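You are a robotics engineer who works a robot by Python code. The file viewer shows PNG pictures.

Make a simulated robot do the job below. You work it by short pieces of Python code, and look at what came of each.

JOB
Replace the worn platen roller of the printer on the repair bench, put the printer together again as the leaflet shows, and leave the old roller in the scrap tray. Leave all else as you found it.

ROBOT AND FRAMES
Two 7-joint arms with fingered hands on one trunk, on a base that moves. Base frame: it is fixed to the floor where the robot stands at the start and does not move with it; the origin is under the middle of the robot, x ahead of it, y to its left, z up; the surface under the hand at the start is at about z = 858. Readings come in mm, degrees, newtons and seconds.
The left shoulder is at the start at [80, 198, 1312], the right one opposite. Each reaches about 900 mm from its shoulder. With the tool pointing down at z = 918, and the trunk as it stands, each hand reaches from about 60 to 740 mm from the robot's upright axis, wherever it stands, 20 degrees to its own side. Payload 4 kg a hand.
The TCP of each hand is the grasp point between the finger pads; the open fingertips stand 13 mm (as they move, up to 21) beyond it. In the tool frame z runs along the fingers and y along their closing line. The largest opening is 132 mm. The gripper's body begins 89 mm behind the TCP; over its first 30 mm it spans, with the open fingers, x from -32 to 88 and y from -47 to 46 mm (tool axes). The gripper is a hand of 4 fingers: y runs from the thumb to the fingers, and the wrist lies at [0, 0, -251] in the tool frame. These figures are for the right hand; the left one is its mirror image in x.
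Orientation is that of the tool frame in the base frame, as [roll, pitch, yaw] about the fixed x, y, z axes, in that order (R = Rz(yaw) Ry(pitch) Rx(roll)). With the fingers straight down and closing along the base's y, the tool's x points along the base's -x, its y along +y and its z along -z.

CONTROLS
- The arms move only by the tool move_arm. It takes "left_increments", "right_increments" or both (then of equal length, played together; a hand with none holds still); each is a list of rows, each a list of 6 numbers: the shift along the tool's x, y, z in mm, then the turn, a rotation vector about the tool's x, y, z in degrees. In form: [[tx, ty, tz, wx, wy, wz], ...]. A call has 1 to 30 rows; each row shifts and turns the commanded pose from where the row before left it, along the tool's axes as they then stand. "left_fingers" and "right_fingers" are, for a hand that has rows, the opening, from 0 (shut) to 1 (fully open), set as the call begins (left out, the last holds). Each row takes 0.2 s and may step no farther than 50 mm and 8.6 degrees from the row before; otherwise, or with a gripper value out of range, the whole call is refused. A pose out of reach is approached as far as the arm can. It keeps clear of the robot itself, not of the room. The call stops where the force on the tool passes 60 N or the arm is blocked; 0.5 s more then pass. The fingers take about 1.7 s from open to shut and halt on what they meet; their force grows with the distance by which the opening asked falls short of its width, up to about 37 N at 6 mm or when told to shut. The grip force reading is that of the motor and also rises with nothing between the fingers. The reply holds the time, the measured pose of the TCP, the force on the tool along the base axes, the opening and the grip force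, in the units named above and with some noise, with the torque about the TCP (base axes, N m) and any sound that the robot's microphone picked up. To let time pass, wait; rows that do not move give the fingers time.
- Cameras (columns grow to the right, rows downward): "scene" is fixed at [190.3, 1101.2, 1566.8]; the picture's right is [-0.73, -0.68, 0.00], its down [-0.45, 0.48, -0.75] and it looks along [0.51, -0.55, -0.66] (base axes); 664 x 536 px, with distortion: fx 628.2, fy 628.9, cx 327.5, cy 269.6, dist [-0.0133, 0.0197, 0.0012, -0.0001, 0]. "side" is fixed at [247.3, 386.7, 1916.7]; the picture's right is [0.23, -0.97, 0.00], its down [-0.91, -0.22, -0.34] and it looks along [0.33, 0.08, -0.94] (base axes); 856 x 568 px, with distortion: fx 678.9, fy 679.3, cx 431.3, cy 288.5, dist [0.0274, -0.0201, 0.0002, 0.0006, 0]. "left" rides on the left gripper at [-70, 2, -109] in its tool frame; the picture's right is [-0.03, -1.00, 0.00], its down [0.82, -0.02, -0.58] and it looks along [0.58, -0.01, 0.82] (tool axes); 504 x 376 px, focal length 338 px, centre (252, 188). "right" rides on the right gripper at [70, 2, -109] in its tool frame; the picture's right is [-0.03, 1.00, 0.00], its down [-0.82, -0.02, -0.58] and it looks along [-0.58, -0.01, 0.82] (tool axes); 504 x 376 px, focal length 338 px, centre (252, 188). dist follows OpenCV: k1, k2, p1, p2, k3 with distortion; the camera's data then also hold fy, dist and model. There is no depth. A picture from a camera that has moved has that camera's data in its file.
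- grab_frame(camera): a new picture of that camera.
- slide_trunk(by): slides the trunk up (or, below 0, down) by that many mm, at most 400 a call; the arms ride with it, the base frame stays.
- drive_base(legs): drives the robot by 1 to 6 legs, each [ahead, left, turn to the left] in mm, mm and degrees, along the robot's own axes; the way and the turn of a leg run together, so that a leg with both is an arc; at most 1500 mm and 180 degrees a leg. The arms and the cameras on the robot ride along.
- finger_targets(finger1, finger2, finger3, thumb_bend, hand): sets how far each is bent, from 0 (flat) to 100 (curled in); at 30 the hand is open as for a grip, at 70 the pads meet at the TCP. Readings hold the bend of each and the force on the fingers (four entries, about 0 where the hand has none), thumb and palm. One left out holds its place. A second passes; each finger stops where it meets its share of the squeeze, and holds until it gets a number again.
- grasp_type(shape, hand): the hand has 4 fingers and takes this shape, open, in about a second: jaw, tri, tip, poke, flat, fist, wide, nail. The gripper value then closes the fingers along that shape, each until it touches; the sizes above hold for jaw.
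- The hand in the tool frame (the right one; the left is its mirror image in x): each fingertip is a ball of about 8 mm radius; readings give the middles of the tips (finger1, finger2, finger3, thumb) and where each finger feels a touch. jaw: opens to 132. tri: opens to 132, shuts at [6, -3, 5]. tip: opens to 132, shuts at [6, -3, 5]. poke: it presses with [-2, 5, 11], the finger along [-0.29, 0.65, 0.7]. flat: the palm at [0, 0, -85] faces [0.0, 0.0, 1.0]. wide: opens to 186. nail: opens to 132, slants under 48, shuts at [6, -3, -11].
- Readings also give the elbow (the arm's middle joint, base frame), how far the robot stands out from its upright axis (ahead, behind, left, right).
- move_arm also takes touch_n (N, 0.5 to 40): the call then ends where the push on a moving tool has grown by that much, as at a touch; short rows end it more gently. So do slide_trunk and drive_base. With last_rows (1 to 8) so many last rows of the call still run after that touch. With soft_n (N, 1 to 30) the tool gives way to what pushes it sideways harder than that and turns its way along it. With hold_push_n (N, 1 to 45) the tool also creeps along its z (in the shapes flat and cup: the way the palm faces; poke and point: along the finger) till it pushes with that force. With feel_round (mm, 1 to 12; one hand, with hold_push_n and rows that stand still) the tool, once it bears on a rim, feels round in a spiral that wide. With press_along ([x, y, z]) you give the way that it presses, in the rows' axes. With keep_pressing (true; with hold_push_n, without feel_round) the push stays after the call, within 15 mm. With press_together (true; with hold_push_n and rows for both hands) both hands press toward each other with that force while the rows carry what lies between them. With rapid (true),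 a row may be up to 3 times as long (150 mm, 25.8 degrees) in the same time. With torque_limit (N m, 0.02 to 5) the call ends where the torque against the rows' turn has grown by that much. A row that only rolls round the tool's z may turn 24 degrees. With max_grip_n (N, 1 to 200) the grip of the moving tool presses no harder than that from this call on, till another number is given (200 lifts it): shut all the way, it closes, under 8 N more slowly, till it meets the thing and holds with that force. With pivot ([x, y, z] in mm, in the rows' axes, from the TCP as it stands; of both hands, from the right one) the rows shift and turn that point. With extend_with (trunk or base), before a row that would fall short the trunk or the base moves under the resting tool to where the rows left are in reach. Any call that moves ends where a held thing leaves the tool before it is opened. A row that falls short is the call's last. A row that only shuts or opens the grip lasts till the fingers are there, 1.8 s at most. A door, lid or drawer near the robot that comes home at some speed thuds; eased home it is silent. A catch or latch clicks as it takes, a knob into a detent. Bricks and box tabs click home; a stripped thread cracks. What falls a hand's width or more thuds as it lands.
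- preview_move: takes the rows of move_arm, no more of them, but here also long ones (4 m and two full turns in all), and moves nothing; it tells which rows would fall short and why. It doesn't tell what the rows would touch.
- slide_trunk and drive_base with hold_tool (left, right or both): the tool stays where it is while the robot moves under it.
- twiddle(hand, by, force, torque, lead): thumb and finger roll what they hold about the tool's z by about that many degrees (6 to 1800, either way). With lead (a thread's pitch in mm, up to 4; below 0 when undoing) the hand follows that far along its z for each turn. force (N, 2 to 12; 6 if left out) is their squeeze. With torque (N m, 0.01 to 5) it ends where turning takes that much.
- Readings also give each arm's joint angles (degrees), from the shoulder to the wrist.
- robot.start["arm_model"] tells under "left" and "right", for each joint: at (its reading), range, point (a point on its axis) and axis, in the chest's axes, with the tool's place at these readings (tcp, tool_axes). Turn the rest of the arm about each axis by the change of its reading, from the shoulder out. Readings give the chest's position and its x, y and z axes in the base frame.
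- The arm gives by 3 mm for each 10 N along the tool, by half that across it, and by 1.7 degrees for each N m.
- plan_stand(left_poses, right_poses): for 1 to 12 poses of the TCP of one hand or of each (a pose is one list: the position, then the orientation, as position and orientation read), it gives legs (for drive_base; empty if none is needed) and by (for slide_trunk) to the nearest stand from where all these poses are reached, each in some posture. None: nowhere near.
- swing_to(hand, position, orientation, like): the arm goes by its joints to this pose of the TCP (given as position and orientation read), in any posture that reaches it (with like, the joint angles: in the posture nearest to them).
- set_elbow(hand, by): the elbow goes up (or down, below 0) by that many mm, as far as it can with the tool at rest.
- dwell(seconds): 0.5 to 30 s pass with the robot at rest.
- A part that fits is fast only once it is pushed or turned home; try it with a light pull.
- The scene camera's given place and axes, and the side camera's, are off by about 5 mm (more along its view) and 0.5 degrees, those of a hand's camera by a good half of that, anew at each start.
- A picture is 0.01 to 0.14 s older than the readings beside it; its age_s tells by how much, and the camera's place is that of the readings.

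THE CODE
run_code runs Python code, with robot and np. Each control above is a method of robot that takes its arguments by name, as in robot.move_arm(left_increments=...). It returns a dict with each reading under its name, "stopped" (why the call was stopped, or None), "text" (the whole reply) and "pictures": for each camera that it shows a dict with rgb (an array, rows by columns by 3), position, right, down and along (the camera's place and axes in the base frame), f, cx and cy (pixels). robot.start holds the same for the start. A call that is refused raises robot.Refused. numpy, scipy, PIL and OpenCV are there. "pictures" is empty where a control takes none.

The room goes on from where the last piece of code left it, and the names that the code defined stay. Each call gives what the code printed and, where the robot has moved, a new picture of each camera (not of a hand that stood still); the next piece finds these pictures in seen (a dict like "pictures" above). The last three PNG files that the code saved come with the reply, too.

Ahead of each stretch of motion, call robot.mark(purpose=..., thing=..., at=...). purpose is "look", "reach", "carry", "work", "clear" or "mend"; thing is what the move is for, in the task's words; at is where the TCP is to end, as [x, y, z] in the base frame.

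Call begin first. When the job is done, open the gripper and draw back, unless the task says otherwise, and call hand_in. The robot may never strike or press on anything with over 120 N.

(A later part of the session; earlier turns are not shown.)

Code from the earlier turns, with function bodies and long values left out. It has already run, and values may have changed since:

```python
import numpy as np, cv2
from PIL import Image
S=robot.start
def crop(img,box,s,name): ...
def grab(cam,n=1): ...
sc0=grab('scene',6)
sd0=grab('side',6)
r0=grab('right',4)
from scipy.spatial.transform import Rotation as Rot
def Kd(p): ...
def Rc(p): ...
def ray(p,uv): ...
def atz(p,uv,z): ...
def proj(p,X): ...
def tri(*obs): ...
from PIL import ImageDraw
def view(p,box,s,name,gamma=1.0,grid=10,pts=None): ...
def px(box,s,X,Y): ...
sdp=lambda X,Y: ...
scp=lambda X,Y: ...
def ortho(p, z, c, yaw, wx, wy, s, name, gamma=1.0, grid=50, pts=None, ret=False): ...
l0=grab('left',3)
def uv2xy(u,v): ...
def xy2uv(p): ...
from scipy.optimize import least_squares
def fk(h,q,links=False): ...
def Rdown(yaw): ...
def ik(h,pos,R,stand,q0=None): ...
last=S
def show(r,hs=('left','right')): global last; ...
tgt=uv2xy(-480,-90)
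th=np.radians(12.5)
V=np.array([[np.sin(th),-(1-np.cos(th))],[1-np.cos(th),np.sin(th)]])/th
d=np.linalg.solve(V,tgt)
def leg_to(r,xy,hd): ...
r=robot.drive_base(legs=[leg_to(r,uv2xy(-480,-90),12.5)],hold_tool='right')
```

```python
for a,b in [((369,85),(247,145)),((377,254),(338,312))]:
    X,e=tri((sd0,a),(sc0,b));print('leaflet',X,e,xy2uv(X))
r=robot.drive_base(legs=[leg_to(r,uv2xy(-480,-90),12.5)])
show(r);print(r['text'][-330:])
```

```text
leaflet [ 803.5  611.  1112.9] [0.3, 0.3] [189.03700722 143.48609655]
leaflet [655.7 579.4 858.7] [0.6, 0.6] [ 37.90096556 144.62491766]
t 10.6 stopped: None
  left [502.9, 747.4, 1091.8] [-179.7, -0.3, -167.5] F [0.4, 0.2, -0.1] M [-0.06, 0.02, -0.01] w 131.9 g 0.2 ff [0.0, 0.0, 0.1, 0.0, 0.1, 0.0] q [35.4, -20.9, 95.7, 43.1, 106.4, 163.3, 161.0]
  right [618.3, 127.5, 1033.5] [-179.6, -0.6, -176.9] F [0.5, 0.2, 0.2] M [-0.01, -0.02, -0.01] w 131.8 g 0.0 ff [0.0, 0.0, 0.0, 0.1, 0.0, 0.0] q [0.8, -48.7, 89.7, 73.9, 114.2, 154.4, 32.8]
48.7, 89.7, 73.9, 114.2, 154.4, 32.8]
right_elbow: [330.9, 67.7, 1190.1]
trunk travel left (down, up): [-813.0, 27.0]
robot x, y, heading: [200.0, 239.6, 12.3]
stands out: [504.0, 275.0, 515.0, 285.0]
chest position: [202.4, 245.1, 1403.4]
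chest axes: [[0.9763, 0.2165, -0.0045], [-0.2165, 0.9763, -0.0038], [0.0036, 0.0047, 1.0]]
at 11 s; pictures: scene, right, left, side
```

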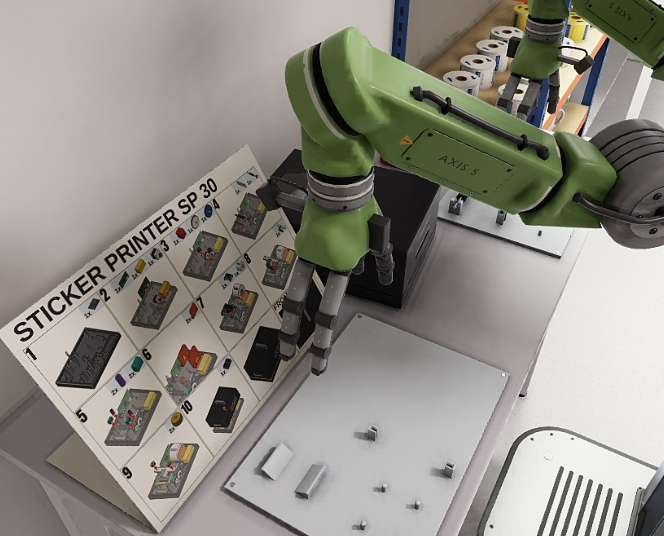

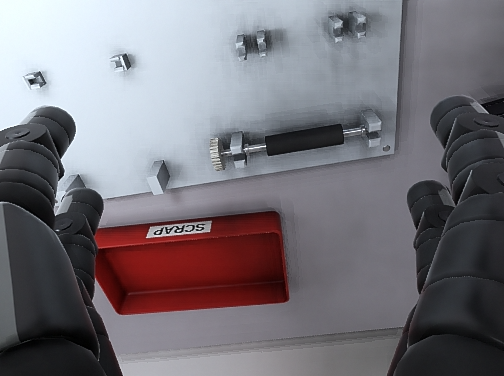

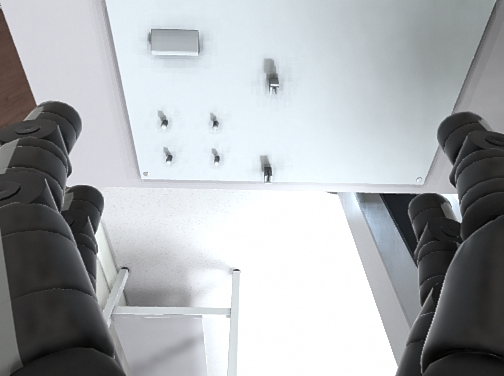

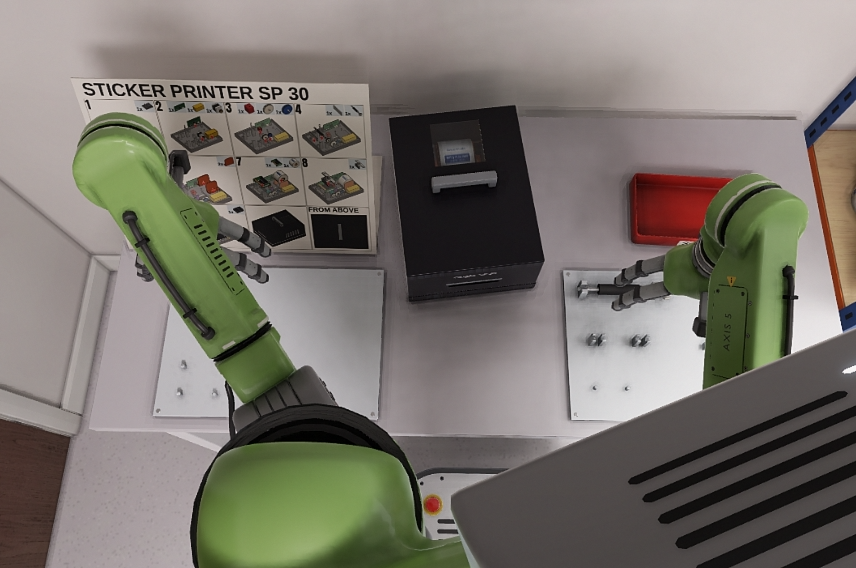

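```python
from scipy.interpolate import PchipInterpolator, CubicSpline
from scipy.spatial.transform import Slerp
def pose(h,r=None):
    r=r or last
    return np.array(r[h+'_position'],float),Rot.from_euler('xyz',r[h+'_orientation'],degrees=True).as_matrix()
def yaw_of(R): 
    return np.degrees(np.arctan2(-R[0,1],R[1,1]))
def rows_from(p0,R0,poses):
    rows=[];p,R=p0,R0
    for q,Q in poses:
        rows.append([*map(float,R.T@(q-p)),*map(float,np.degrees(Rot.from_matrix(R.T@Q).as_rotvec()))]);p,R=q,Q
    return rows
def fillet(pts,rad):
    pts=[np.array(p,float) for p in pts];out=[pts[0]]
    for i in range(1,len(pts)-1):
        a,b,c=pts[i-1],pts[i],pts[i+1];la,lc=np.linalg.norm(a-b),np.linalg.norm(c-b)
        rr=rad[i-1] if hasattr(rad,'__len__') else rad
        ra=min(rr,la*(1 if i==1 else .5));rc=min(rr,lc*(1 if i==len(pts)-2 else .5))
        A=b+(a-b)/la*ra;Cc=b+(c-b)/lc*rc
        for t in np.linspace(0,1,15): out.append((1-t)**2*A+2*t*(1-t)*b+t*t*Cc)
    out.append(pts[-1]);return np.array(out)
def plan(p0,R0,pts,R1=None,step=35,rstep=7.5,rad=40,rot_span=(0,1),nmin=2,dyaw=None):
    P_=fillet([p0]+list(pts),rad);s=np.r_[0,np.cumsum(np.linalg.norm(np.diff(P_,axis=0),axis=1))];L=s[-1]
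    R1=R0 if R1 is None else R1
    if dyaw is None:
        rv=Rot.from_matrix(R1@R0.T).as_rotvec();Rf=lambda k:Rot.from_rotvec(rv*k).as_matrix()@R0
    else:
        Rm=Rot.from_euler('z',dyaw,degrees=True).as_matrix()@R0;rv=Rot.from_matrix(R1@Rm.T).as_rotvec()
        Rf=lambda k:Rot.from_rotvec(rv*k).as_matrix()@Rot.from_euler('z',dyaw*k,degrees=True).as_matrix()@R0
    for n in range(nmin,200):
        t=np.arange(1,n+1)/n; a=0.25
        e=np.where(t<a,t*t/(2*a),np.where(t>1-a,1-a-(1-t)**2/(2*a),t-a/2))/(1-a)
        k=np.clip((e-rot_span[0])/(rot_span[1]-rot_span[0]),0,1)
        poses=[(np.array([np.interp(x*L,s,P_[:,j]) for j in range(3)]) if L>1e-6 else P_[-1],Rf(kk)) for x,kk in zip(e,k)]
        rows=np.array(rows_from(p0,R0,poses))
        if np.linalg.norm(rows[:,:3],axis=1).max()<=step and np.linalg.norm(rows[:,3:],axis=1).max()<=rstep: break
    return rows.tolist()
def go(h,pts,R1=None,fingers=None,preview=False,quiet=False,still=0,**kw):
    pk={k:kw.pop(k) for k in ['step','rstep','rad','rot_span','nmin','dyaw'] if k in kw}
    p0,R0=pose(h);pts=np.atleast_2d(np.array(pts,float))
    rows=plan(p0,R0,pts,R1,**pk)+[[0.]*6]*still
    if preview:
        print(len(rows),robot.preview_move(**{h+'_increments':rows[:30]})['text']);return
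    assert len(rows)<=30,len(rows)
    a={h+'_increments':rows};
    if fingers is not None:a[h+'_fingers']=float(fingers)
    r=robot.move_arm(**a,**kw)
    show(r,(h,)); 
    ex=[l for l in r['text'].split('\n') if not l.startswith(('left_','right_','clock','trunk','robot x','stands','chest'))]
    if ex: print('  ',ex)
    return r
def W(u,v,z): return np.array([*uv2xy(u,v),z])
frames={}
frames['r0']=r0;frames['l0']=l0
frames['r1']=grab('right',4);frames['l1']=grab('left',4)
last=robot.grab_frame(camera='side');show(last)
PY=20.6
go('left',[W(-20,130,1085),[754.3,458,1050]],Rdown(PY-90),rad=120,preview=True)
```

```text
Traceback (most recent call last):
  File "code12", line 57, in <module>
    last=robot.grab_frame(camera='side');show(last)
                                         ~~~~^^^^^^
  File "code8", line 5, in show
    print('t',r['clock'],'stopped:',r['stopped'])
              ~^^^^^^^^^
KeyError: 'clock'
at 11 s; pictures: none, as the robot has not moved
```

```python
print(last.keys(),last['text'])
last=r
for k in ['r1','l1']: print({kk:vv for kk,vv in frames[k].items() if kk!='rgb'})
print({kk:vv for kk,vv in seen['left'].items() if kk!='rgb'})
PY=20.6
go('left',[W(-20,130,1085),[754.3,458,1050]],Rdown(PY-90),rad=120,preview=True)
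```

```text
dict_keys(['stopped', 'text', 'taken', 'pictures']) taken
{'position': array([ 549.1,  126.6, 1143.7]), 'right': array([-0.0299,  0.9995, -0.0092]), 'down': array([0.8195, 0.0298, 0.5723]), 'along': array([ 0.5723,  0.0095, -0.82  ]), 'f': 338.1, 'cx': 252.0, 'cy': 188.0, 'age_s': 0.043}
{'position': array([ 570.8,  765.2, 1199.9]), 'right': array([ 0.2399, -0.9708,  0.0059]), 'down': array([-0.7906, -0.1919,  0.5814]), 'along': array([-0.5633, -0.1442, -0.8135]), 'f': 338.1, 'cx': 252.0, 'cy': 188.0, 'age_s': 0.031}
{'position': array([ 570.8,  765.2, 1199.9]), 'right': array([ 0.2399, -0.9708,  0.0059]), 'down': array([-0.7906, -0.1919,  0.5814]), 'along': array([-0.5633, -0.1442, -0.8135]), 'f': 338.1, 'cx': 252.0, 'cy': 188.0, 'age_s': 0.031}
16 left hand would fall short: row 3 (row 3: joint 3, 6 at its end (1 is at the shoulder); short by 21.0 mm and 4.0 degrees; another posture of the arm reaches the last pose; with extend_with the robot looks for a place from which the rows are in reach)
left fingertips at the last pose, as now bent (base frame): [[827.0, 464.0, 1049.0], [815.0, 498.0, 1049.0], [676.0, 446.0, 1048.0], [689.0, 412.0, 1048.0]]
at 11 s; pictures: scene, side
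```

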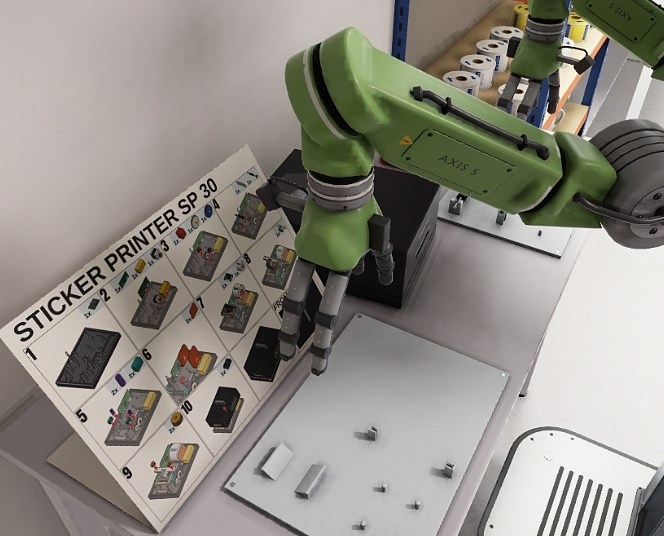

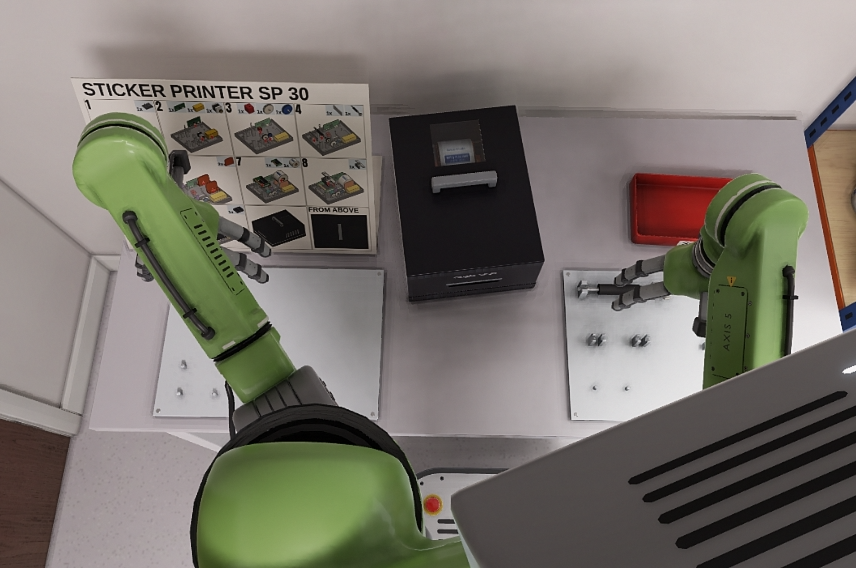

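```python
x,y,hd=last['robot x, y, heading']
for zc in [1403,1428]:
    out=[]
    for dist in [200,250,300,350,400,450,500]:
        z=1160
        while ik('left',W(-400+dist,108,z),Rdown(-70),(x,y,hd,zc),q0=[0,-30,90,60,106,163,110])[1]>0.5 and z>900: z-=5
        out.append((dist,z))
    print(zc,out)
go('left',[W(-30,240,1062),W(10,90,1050),[754.3,458,1050]],Rdown(PY-90),rad=120,preview=True)
```

```text
1403 [(200, 1035), (250, 1065), (300, 1060), (350, 1070), (400, 1095), (450, 1145), (500, 1160)]
1428 [(200, 1060), (250, 1090), (300, 1085), (350, 1095), (400, 1120), (450, 1160), (500, 1160)]
16 every row is in reach
left fingertips at the last pose, as now bent (base frame): [[828.0, 464.0, 1048.0], [815.0, 497.0, 1049.0], [676.0, 445.0, 1048.0], [689.0, 412.0, 1048.0]]
at 11 s; pictures: scene, side
```

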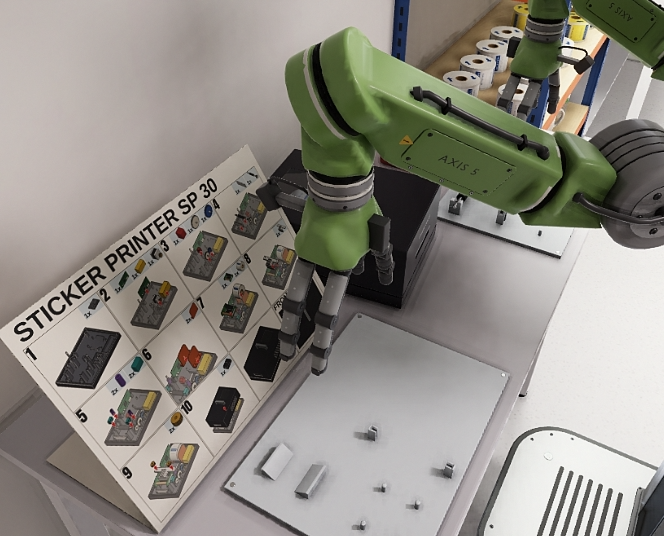

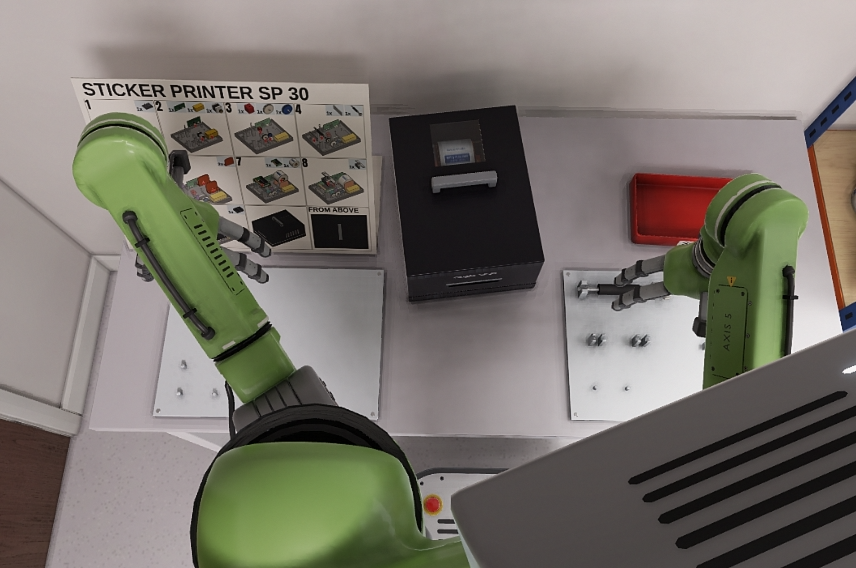

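```python
robot.mark(purpose='reach',thing='printer cover handle',at=[754.3,458,999])
r=go('left',[W(-30,240,1062),W(10,90,1050),[754.3,458,1050]],Rdown(PY-90),rad=120,fingers=0.42)
print(r['left_fingertips'],r['chest position'])
frames['l2']=p=grab('left',3)
view(p,(0,0,504,376),2.6,'a.png',gamma=0.7,grid=20,pts=proj(p,[[736.5,505,1002.9],[772.6,411.5,1000.9],[587.6,506,976.9]]))
```

```text
t 14.7 stopped: None
  left [751.6, 454.5, 1053.6] [179.8, 0.0, 110.5] F [0.4, -0.1, -0.3] M [0.01, 0.0, 0.0] w 55.7 g 0.0 ff [0.1, 0.0, 0.0, 0.0, 0.2, 0.1] q [-11.9, 15.6, 58.7, 35.4, 125.3, 141.0, 145.3]
   ["left joints allow a turn about the tool's z of: [330.0, -40.0]"]
[[-18.4, 35.5, 5.4], [18.3, 35.8, 4.6], [18.5, -35.9, 5.6], [-17.9, -36.0, 5.4]] [200.3, 238.2, 1409.5]
at 15 s; pictures: scene, right, left, side, a.png
```

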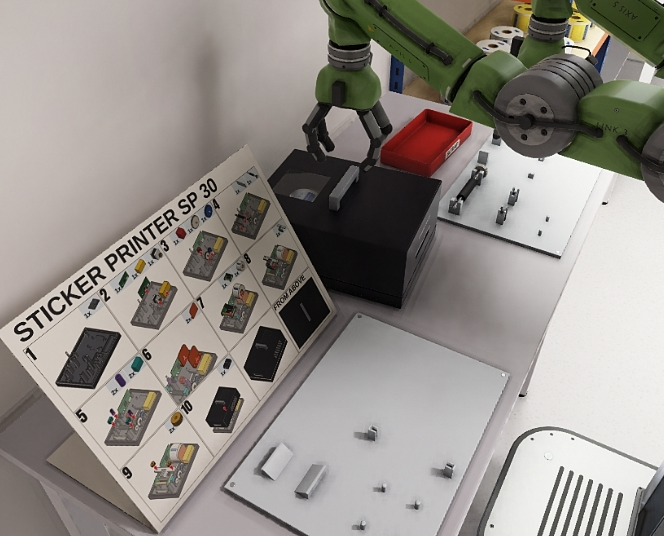

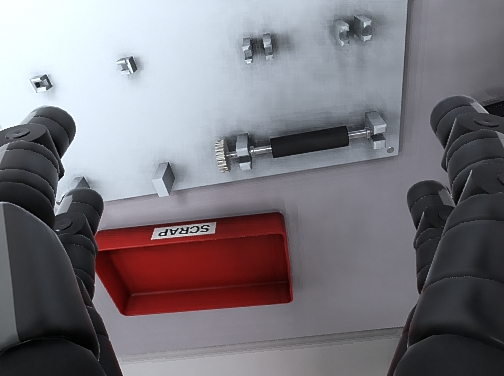

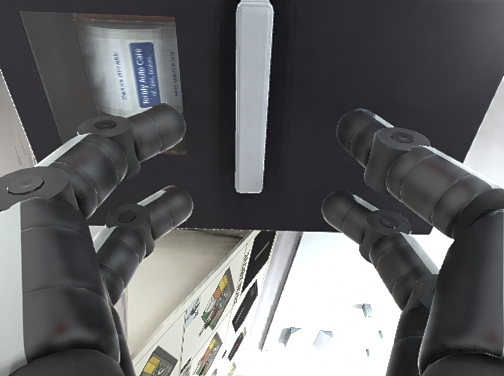

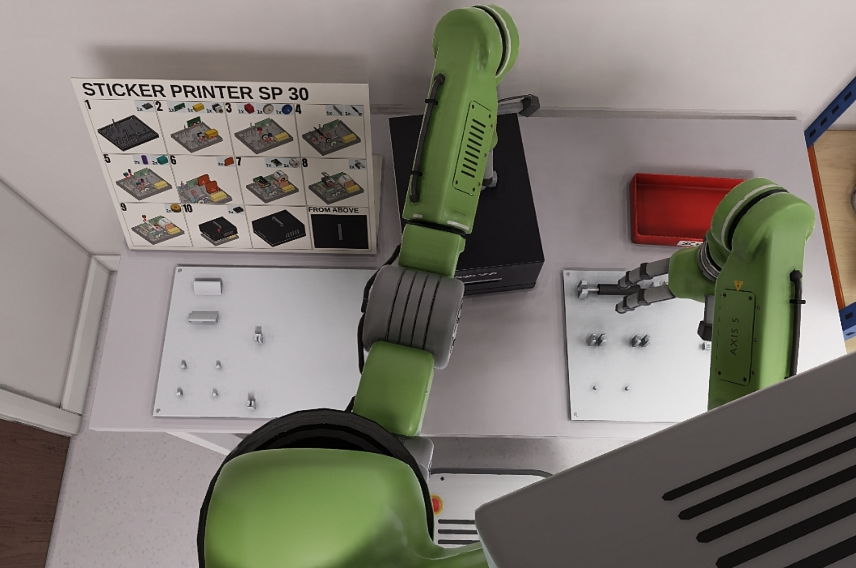

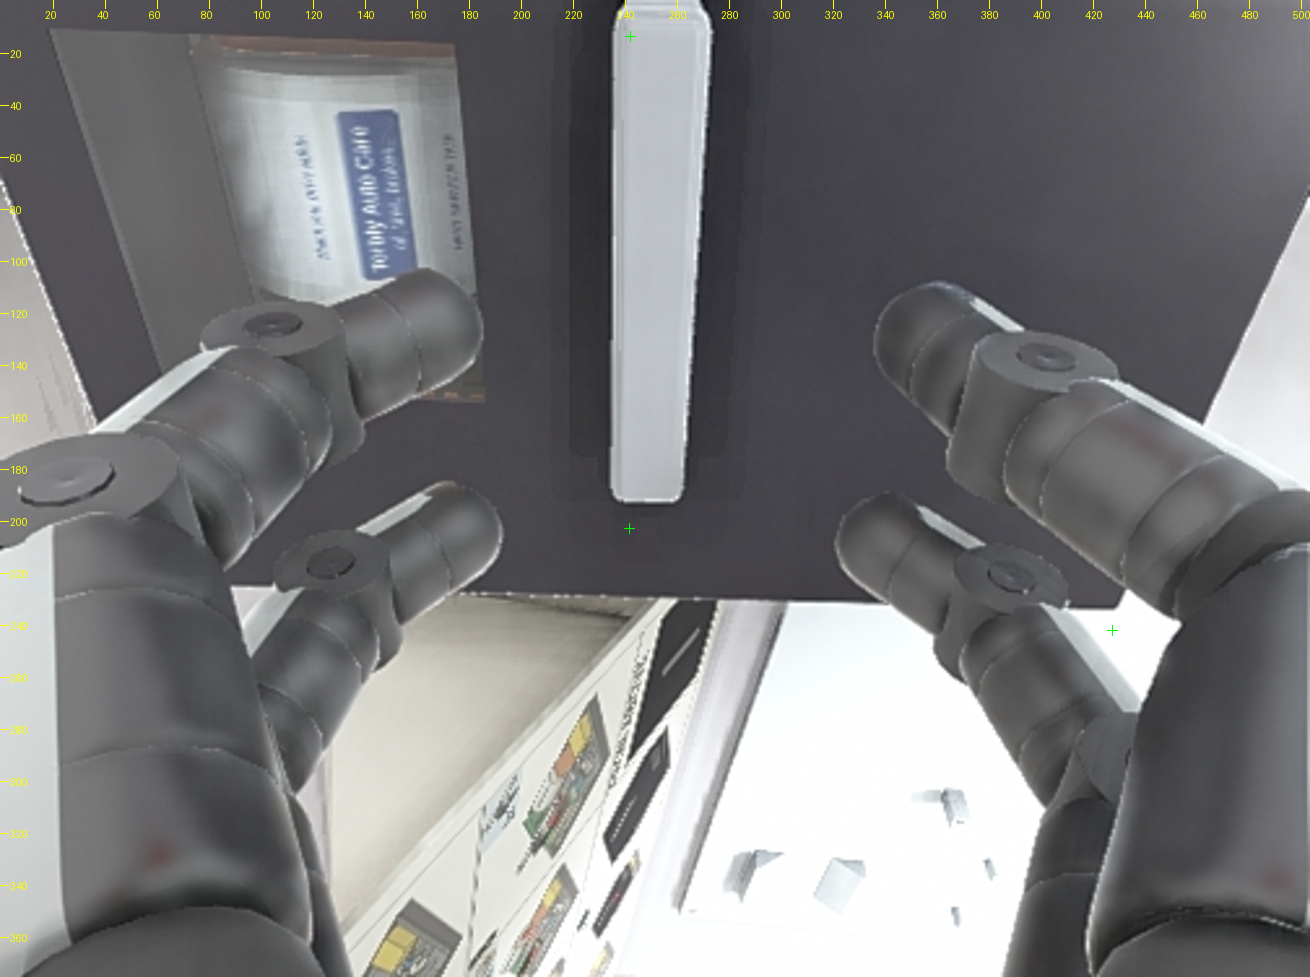

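```python
def camtool(p,r,h):
    t,R=pose(h,r);return R.T@(p['position']-t),Rc(p)@R   # cam pos in tool, rows = cam axes in tool
for h,p,rr in [('left',S['pictures']['left'],S),('left',seen['left'],last),('right',S['pictures']['right'],S),('right',seen['right'],last)]:
    c,A=camtool(p,rr,h);print(h,c.round(1),A.round(4).tolist())
def sph_outline(p,X,rad,n=40):
    o=np.array(p['position']);d=X-o;L=np.linalg.norm(d);d/=L
    a=np.cross(d,[0.3,0.5,0.8]);a/=np.linalg.norm(a);b=np.cross(d,a);al=np.arcsin(rad/L)
    t=np.linspace(0,2*np.pi,n,endpoint=False)
    return proj(p,o+100*(np.cos(al)*d+np.sin(al)*(np.cos(t)[:,None]*a+np.sin(t)[:,None]*b)))
def tips(h,r=None):
    r=r or last;t,R=pose(h,r);return np.array(r[h+'_fingertips'])@R.T+t
def view(p,box,s,name,gamma=1.0,grid=10,pts=None,dots=None,lines=None,ret=False,gain=1.0):
    a=np.asarray(p['rgb']).astype(np.float32)/255
    a=(np.clip(a*gain,0,1)**gamma*255).astype(np.uint8)
    x0,y0,x1,y1=box
    im=Image.fromarray(a).crop(box).resize((int((x1-x0)*s),int((y1-y0)*s)),Image.BICUBIC)
    d=ImageDraw.Draw(im);T=lambda q:((q[0]-x0+.5)*s,(q[1]-y0+.5)*s)
    if grid:
        for x in range((x0//grid+1)*grid,x1,grid):
            X=(x-x0+.5)*s; d.line([(X,0),(X,8)],fill=(255,255,0)); d.text((X-8,9),str(x),fill=(255,255,0))
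        for y in range((y0//grid+1)*grid,y1,grid):
            Y=(y-y0+.5)*s; d.line([(0,Y),(8,Y)],fill=(255,255,0)); d.text((10,Y-5),str(y),fill=(255,255,0))
    if pts is not None:
        for q in np.atleast_2d(pts):
            X,Y=T(q);d.line([(X-5,Y),(X+5,Y)],fill=(0,255,0));d.line([(X,Y-5),(X,Y+5)],fill=(0,255,0))
    if dots is not None:
        for q in np.atleast_2d(dots):
            X,Y=T(q);d.ellipse([X-1,Y-1,X+1,Y+1],fill=(255,0,0))
    if lines is not None:
        for l in lines: d.line([T(q) for q in l],fill=(255,0,255))
    if ret: return im
    im.save(name)
RD={'l2':last,'r0':S,'l0':S}
p=frames['l2'];view(p,(100,80,420,250),4.5,'a.png',gamma=0.6,grid=20,dots=np.vstack([sph_outline(p,X,8) for X in tips('left')]))
p=frames['r0'];view(p,(0,80,504,250),3,'b.png',gamma=0.7,grid=20,dots=np.vstack([sph_outline(p,X,8) for X in tips('right',S)]))
p=frames['l0'];view(p,(0,80,504,250),3,'c.png',gamma=0.7,grid=20,dots=np.vstack([sph_outline(p,X,8) for X in tips('left',S)]))
```

```text
left [ -68.8    0.  -107.9] [[-0.0271, -0.9996, -0.0001], [0.8161, -0.0221, -0.5775], [0.5773, -0.0158, 0.8164]]
left [ -70.1    0.9 -107.5] [[-0.0282, -0.9996, -0.0007], [0.8162, -0.0226, -0.5773], [0.577, -0.0168, 0.8165]]
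right [  68.6    2.3 -108.2] [[-0.0254, 0.9997, 0.0], [-0.8174, -0.0208, -0.5757], [-0.5755, -0.0146, 0.8176]]
right [  70.1    1.5 -108. ] [[-0.025, 0.9997, 0.0], [-0.8149, -0.0203, -0.5793], [-0.5791, -0.0145, 0.8151]]
at 15 s; pictures: a.png, b.png, c.png
```

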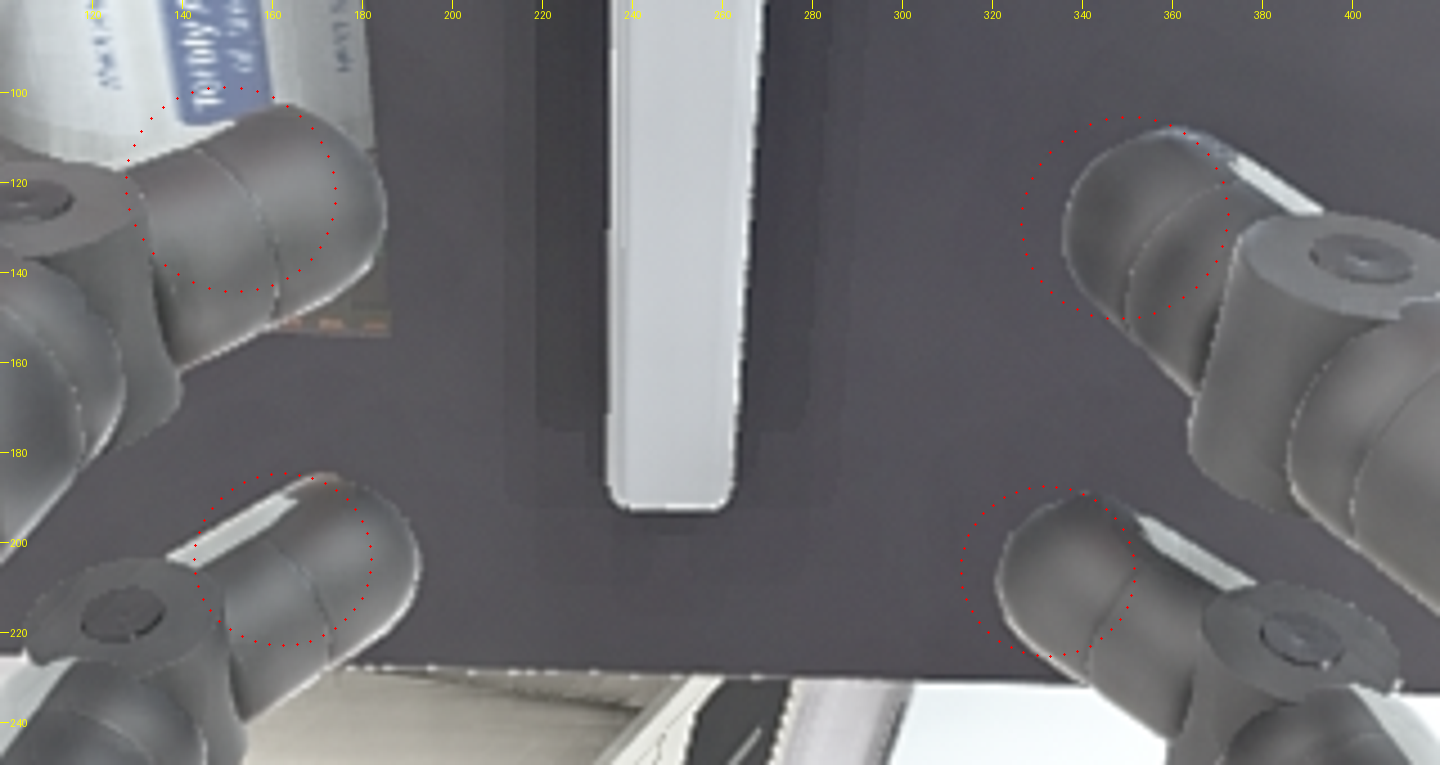

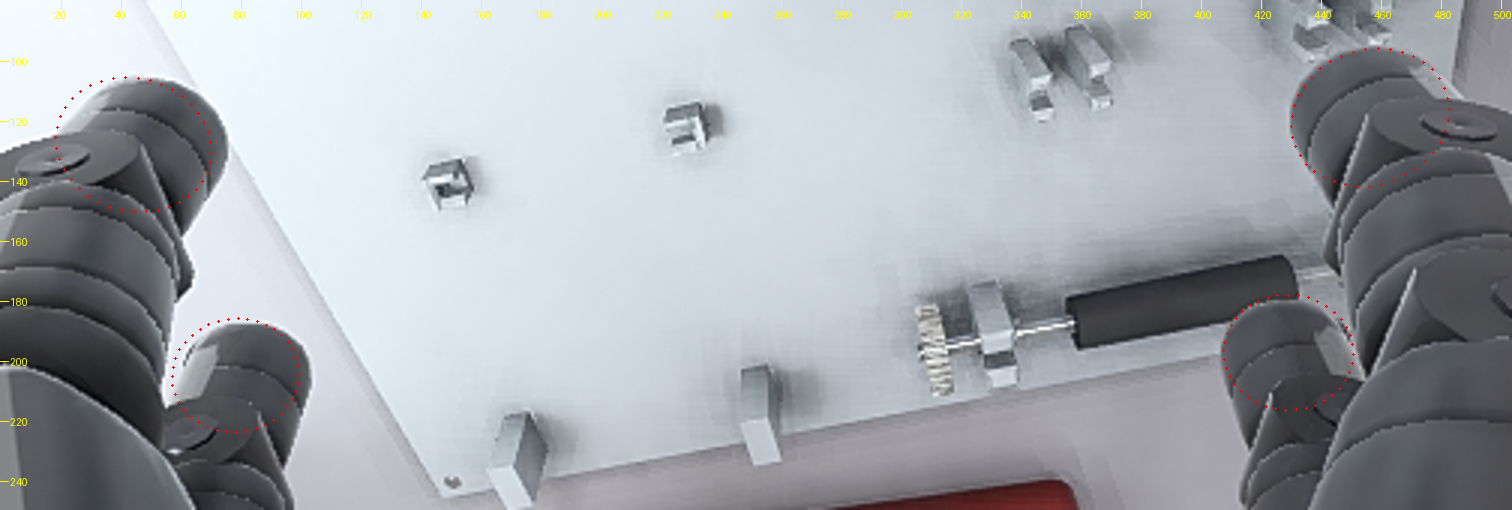

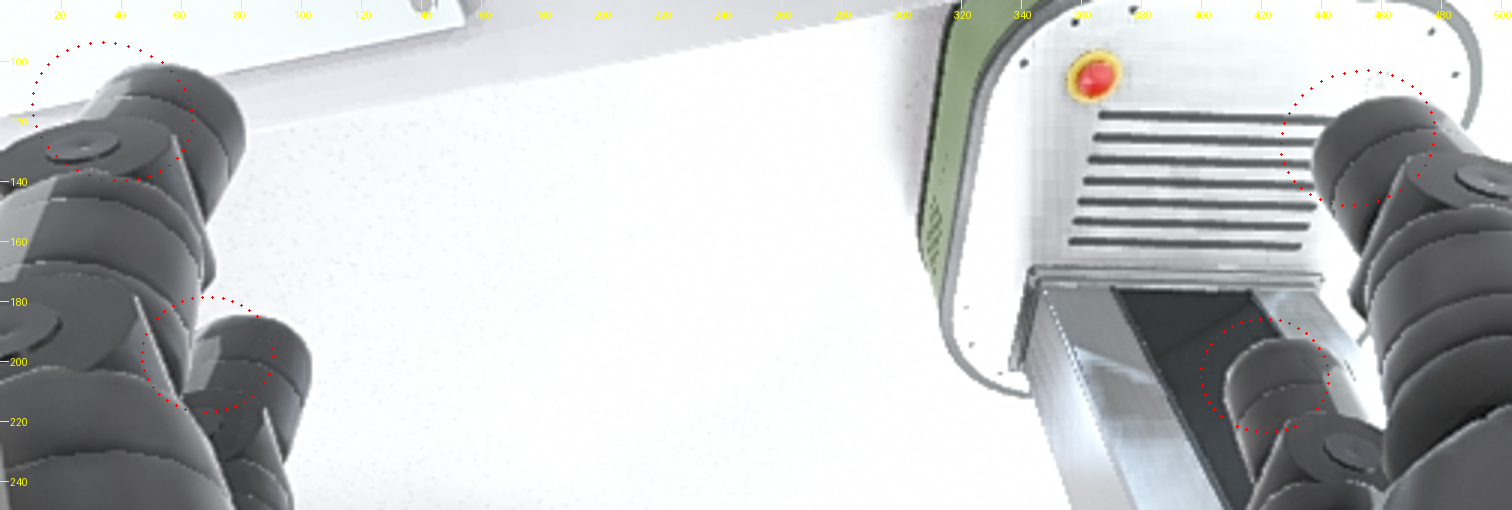

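```python
from scipy.ndimage import map_coordinates, gaussian_filter
NOM={'left':camtool(seen['left'],last,'left'),'right':camtool(seen['right'],last,'right')}
def mount(h,x):
    c,A=NOM[h];return c+x[:3],Rot.from_rotvec(np.radians(x[3:6])).as_matrix()@A
def toolcam(h,x,rgb=None):
    c,A=mount(h,x);return dict(position=c,right=A[0],down=A[1],along=A[2],f=338.1,cx=251.5,cy=187.5,rgb=rgb)
def tip_edges(h,x,rgb,T,win,thr=0.3):
    p=toolcam(h,x);g=gaussian_filter(np.asarray(rgb).mean(2),0.6);out=[]
    for X in np.array(T):
        o=p['position'];d=X-o;L=np.linalg.norm(d);d/=L;a=np.cross(d,[0.3,0.5,0.8]);a/=np.linalg.norm(a);b=np.cross(d,a)
        dr=np.array([0,-np.sign(X[1])*0.6,0.8]);c0=proj(p,X)
        for t in np.linspace(0,2*np.pi,60,endpoint=False):
            n=np.cos(t)*a+np.sin(t)*b
            if n@dr<thr*np.linalg.norm(dr-(dr@d)*d): continue
            e=proj(p,X+8*n);u=(e-c0)/np.linalg.norm(e-c0);s=np.arange(-win,win+.01,.25)
            v=map_coordinates(g,[e[1]+s*u[1],e[0]+s*u[0]],order=1);dv=np.abs(np.gradient(v))
            i=dv.argmax()
            if dv[i]>1.2 and 0<i<len(s)-1: out.append((X,e+s[i]*u))
    return out
def tip_res(h,x,E):
    c,A=mount(h,x);X=np.array([e[0] for e in E]);uv=np.array([e[1] for e in E])
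    v=np.c_[(uv-[251.5,187.5])/338.1,np.ones(len(uv))]@A;v/=np.linalg.norm(v,axis=1)[:,None]
    return np.linalg.norm(np.cross(X-c,v),axis=1)-x[6]
def fit_mount(h,x0,data):
    x=np.array(x0,float)
    for win in [5,3,2]:
        E=sum([tip_edges(h,x,rgb,T,win) for rgb,T in data],[])
        s=least_squares(lambda y:np.r_[tip_res(h,y,E)/0.3/3,y[:3]/3,y[3:6]/0.35,(y[6]-8)/0.3],x,loss='soft_l1');x=s.x
    print(h,x.round(2),len(E),np.std(tip_res(h,x,E)).round(2));return x,E
MX={}
MX['left'],EL=fit_mount('left',[-1,3.5,0,0,0,0,8],[(frames['l0']['rgb'],S['left_fingertips']),(frames['l1']['rgb'],S['left_fingertips']),(frames['l2']['rgb'],last['left_fingertips'])])
MX['right'],ER=fit_mount('right',[0,0,0,0,0,0,8],[(frames['r0']['rgb'],S['right_fingertips']),(frames['r1']['rgb'],S['right_fingertips'])])
def fixcam(h,rgb,r=None):
    t,R=pose(h,r);c,A=mount(h,MX[h]);A=A@R.T
    return dict(position=t+R@c,right=A[0],down=A[1],along=A[2],f=338.1,cx=251.5,cy=187.5,rgb=rgb)
p=fixcam('left',frames['l2']['rgb'])
view(p,(100,0,460,250),4,'a.png',gamma=0.6,grid=20,dots=np.vstack([sph_outline(p,X,8) for X in tips('left')]),pts=proj(p,[[736.5,505,1002.9],[772.6,411.5,1000.9],[587.6,506,976.9]]))
p=fixcam('right',frames['r0']['rgb'],S);view(p,(0,80,504,250),3,'b.png',gamma=0.7,grid=20,dots=np.vstack([sph_outline(p,X,8) for X in tips('right',S)]))
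```

```text
left [-1.96  4.02 -0.46  0.03  0.08  0.12  8.15] 233 0.3
right [-2.18 -0.66 -2.64 -1.26 -0.11 -0.06  8.08] 164 0.31
at 15 s; pictures: a.png, b.png
```

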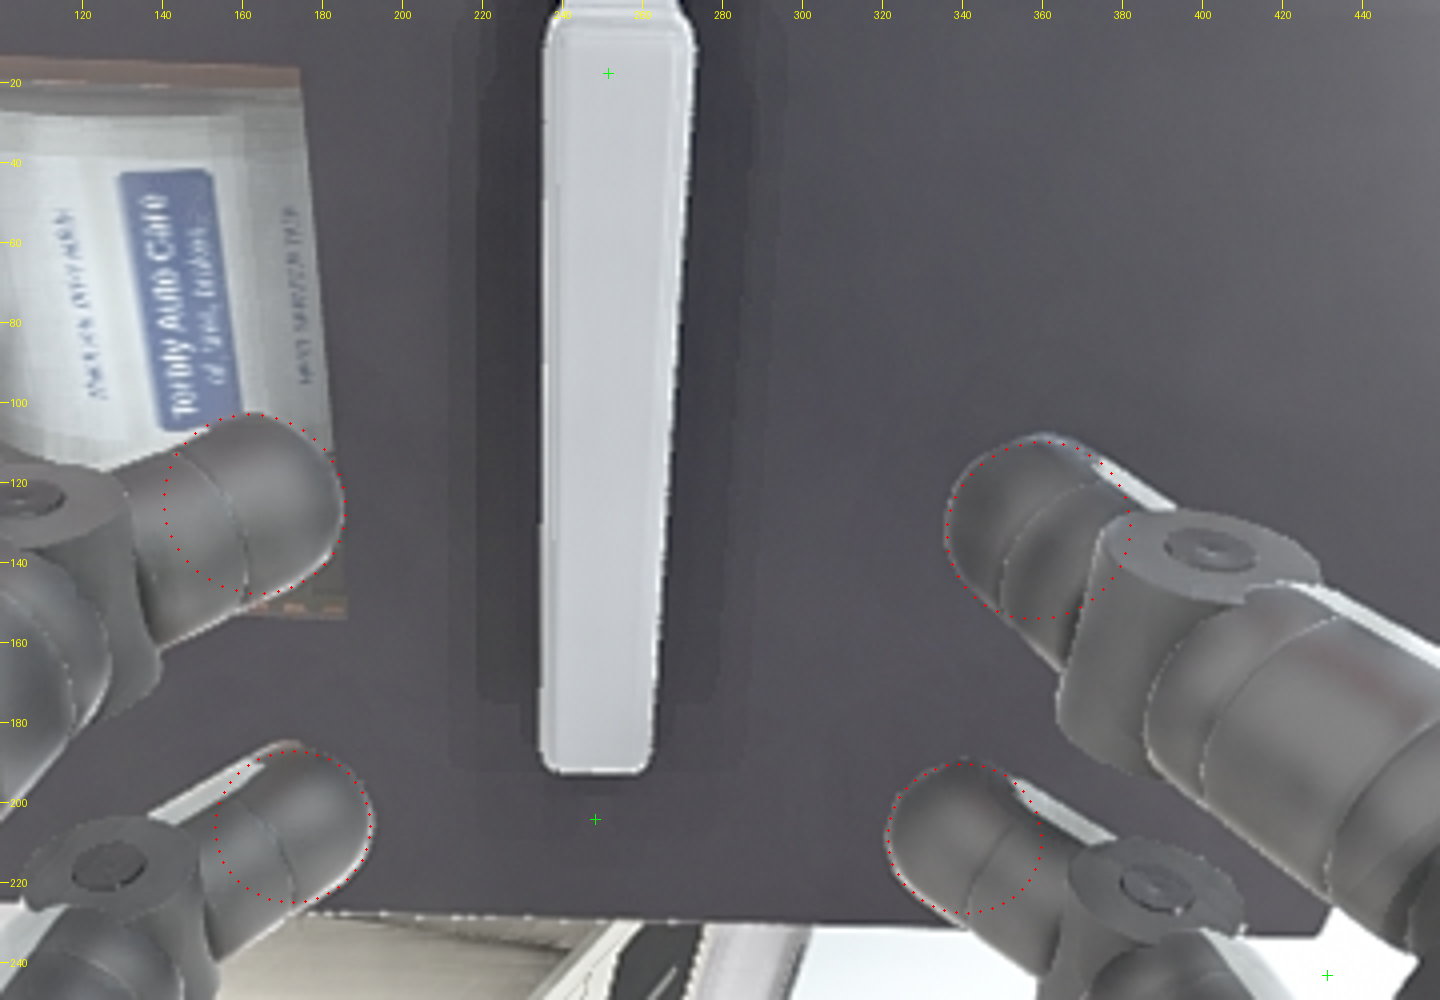

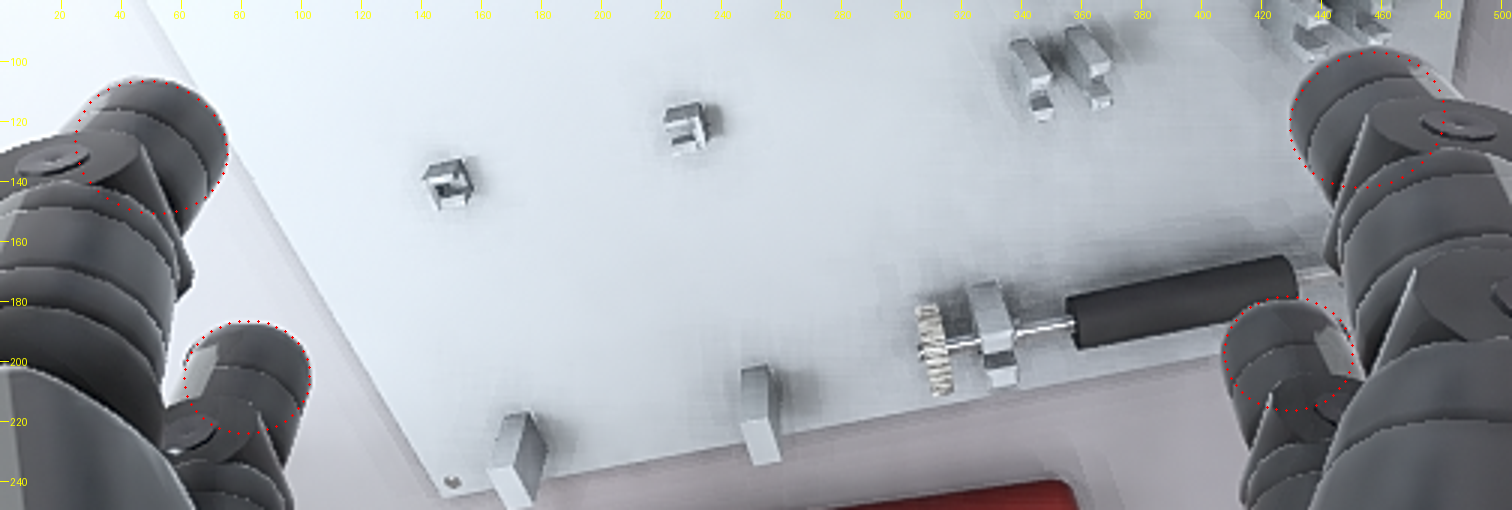

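```python
p=fixcam('left',frames['l2']['rgb']);frames['l2f']=p
for z in [998,1002,1006]:
    a=atz(p,(248.3,192.5),z);b=atz(p,(254.5,6),z)
    print(z,a.round(1),b.round(1),((a+b)/2).round(1),np.linalg.norm(a-b).round(1),np.degrees(np.arctan2(-(a-b)[0],(a-b)[1])).round(2),'w',np.linalg.norm(atz(p,(234.5,180),z)-atz(p,(263,180),z)).round(1))
a=atz(p,(180,228),975);b=atz(p,(428,233.3),975);print(a,b,np.degrees(np.arctan2((a-b)[1],(a-b)[0])))
print(tri((p,(429,233.3)),sdp(187,933)),tri((p,(429,233.3)),scp(911,700)))
```

```text
998 [738.6 500.2 998. ] [773.  407.1 998. ] [755.8 453.7 998. ] 99.2 20.32 w 16.6
1002 [ 739.6  497.5 1002. ] [ 773.2  406.7 1002. ] [ 756.4  452.1 1002. ] 96.8 20.32 w 16.2
1006 [ 740.6  494.7 1006. ] [ 773.4  406.2 1006. ] [ 757.   450.5 1006. ] 94.4 20.32 w 15.8
[767.19087056 565.31132322 975.        ] [594.78072562 499.83222074 975.        ] 20.796117664166125
(array([588.8, 504.9, 969.5]), [1.9, 1.9]) (array([591.4, 501.2, 972.3]), [0.1, 0.1])
at 15 s; pictures: none, as the robot has not moved
```

```python
LOG={}
robot.mark(purpose='reach',thing='printer cover handle',at=[755.7,454,996])
r=go('left',[[755.7,454,1030],[755.7,454,996]],Rdown(20.5-90),step=16,rad=15,fingers=0.33)
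frames['l3']=fixcam('left',r['pictures']['left']['rgb'])
r=robot.move_arm(left_increments=[[0]*6],left_fingers=0.0);show(r,('left',));print(r['text'])
LOG['cover_home']=pose('left')
```

```text
t 16.0 stopped: None
  left [755.9, 453.6, 995.6] [-179.9, -0.1, 110.6] F [-0.1, 0.7, -0.6] M [-0.04, 0.01, -0.02] w 44.4 g 0.0 ff [0.1, 0.0, 0.0, 0.1, 0.0, 0.0] q [-11.9, 17.1, 47.2, 39.6, 132.2, 131.0, 152.3]
   ["left joints allow a turn about the tool's z of: [330.0, -20.0]"]
Traceback (most recent call last):
  File "code19", line 5, in <module>
    frames['l3']=fixcam('left',r['pictures']['left']['rgb'])
                               ~~~~~~~~~~~~~^^^^^^^^
KeyError: 'left'
at 16 s; pictures: scene, left, side
```

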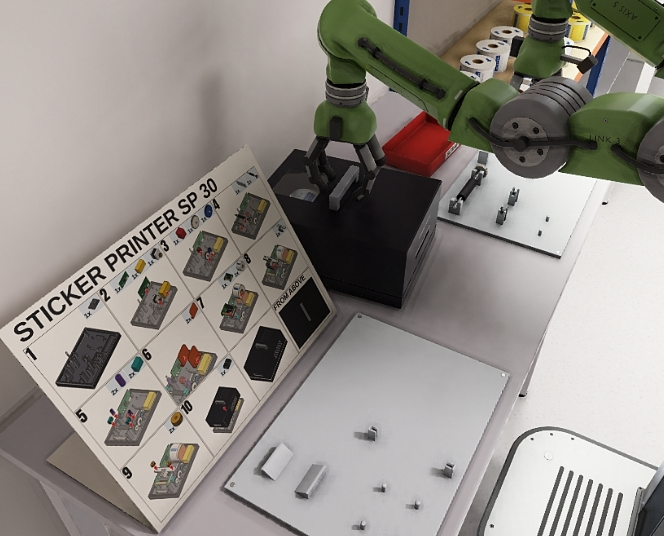

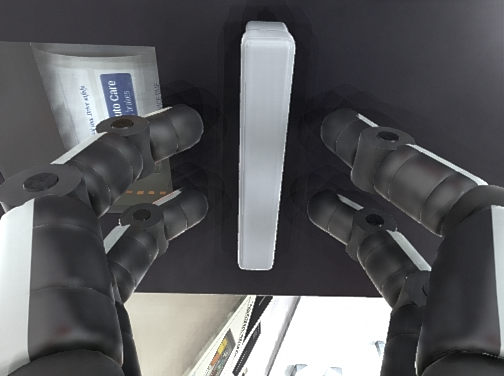

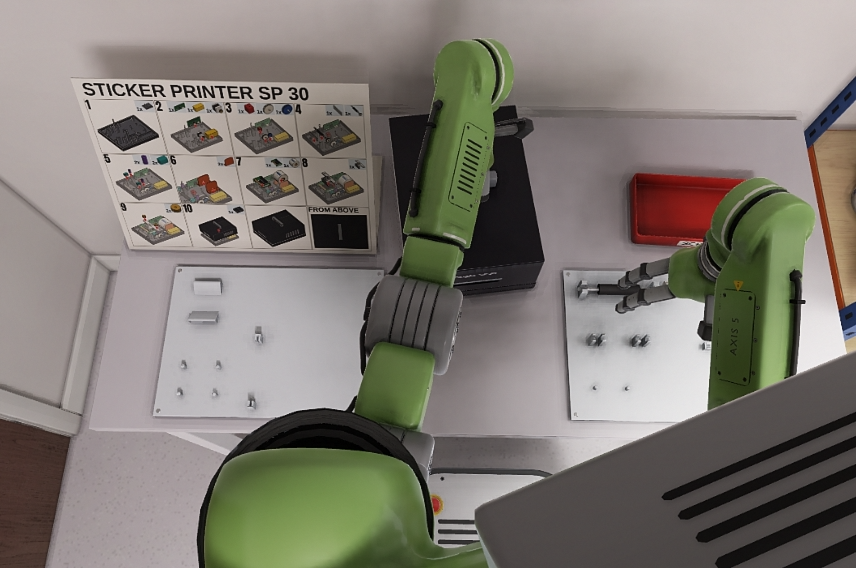

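```python
def hc(h,n=3,name=None):
    g=grab(h,n);p=fixcam(h,g['rgb']);p['raw']={k:v for k,v in g.items() if k!='rgb'};p['rd']={k:v for k,v in last.items() if k!='pictures'};p['hand']=h
    if name:frames[name]=p
    return p
p=hc('left',3,'l3');q=frames['l2f']
print(tri((p,(256.7,269.5)),(q,(248.3,192.5))),tri((p,(268.5,38)),(q,(254.5,6))))
r=robot.move_arm(left_increments=[[0]*6],left_fingers=0.0);show(r,('left',));print(r['text'])
LOG['cover_home']=pose('left')
p=hc('left',3,'l4')
```

```text
(array([737.8, 500.7, 996.8]), [0.6, 0.6]) (array([772.2, 408.2, 986.1]), [0.4, 0.4])
t 18.4 stopped: None
  left [756.3, 453.9, 993.8] [-179.9, -0.1, 110.6] F [-3.3, -0.4, -1.8] M [-0.02, -0.02, -0.06] w 14.1 g 37.4 ff [32.0, 31.8, 31.7, 0.1, 35.2, 0.0] q [-11.9, 17.0, 47.2, 39.7, 132.3, 130.9, 152.3]
clock: 18.4
left_position: [756.3, 453.9, 993.8]
left_orientation: [-179.9, -0.1, 110.6]
left_wrist_force: [-3.3, -0.4, -1.8]
left_mean force: [-0.2, -0.34, -0.04]
left_moment: [-0.02, -0.02, -0.06]
left_width: 14.1
left_grip_force: 37.4
left_shape: jaw
left_bend: [68.0, 68.0, 68.0, 66.0]
left_finger forces: [32.0, 31.8, 31.7, 0.1, 35.2, 0.0]
left_fingertips: [[-17.4, 13.1, 4.2], [17.5, 13.0, 3.6], [17.6, -11.9, 3.8], [-18.4, -11.5, 4.2]]
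left_touch: [[-18.0, 8.1, 4.4], [18.2, 7.9, 4.2], [17.6, -8.3, 3.3], [-17.9, -7.2, 3.6]]
left_joint angles: [-11.9, 17.0, 47.2, 39.7, 132.3, 130.9, 152.3]
left_elbow: [447.8, 450.9, 1209.1]
right_position: [616.9, 123.6, 1033.6]
right_orientation: [-179.8, -0.3, -176.9]
right_wrist_force: [1.4, 0.2, -0.3]
right_mean force: [-0.13, -0.14, -0.12]
right_moment: [0.01, 0.0, 0.01]
right_width: 131.8
right_grip_force: 0.0
right_shape: jaw
right_bend: [30.0, 30.0, 30.0, 30.0]
right_finger forces: [0.0, 0.1, 0.1, 0.1, 0.0, 0.0]
right_fingertips: [[17.5, 73.5, 4.5], [-17.7, 73.9, 5.2], [-17.9, -73.5, 5.1], [17.7, -74.1, 4.6]]
right_joint angles: [0.9, -48.1, 87.9, 74.9, 115.0, 153.5, 33.6]
right_elbow: [328.9, 65.5, 1188.9]
left joints allow a turn about the tool's z of: [330.0, -20.0]
trunk travel left (down, up): [-819.0, 21.0]
robot x, y, heading: [199.7, 239.1, 12.3]
stands out: [652.0, 275.0, 278.0, 289.0]
chest position: [200.3, 238.3, 1409.5]
chest axes: [[0.9763, 0.2162, -0.0021], [-0.2162, 0.9763, 0.0003], [0.0021, 0.0002, 1.0]]
at 19 s; pictures: scene, left, side
```

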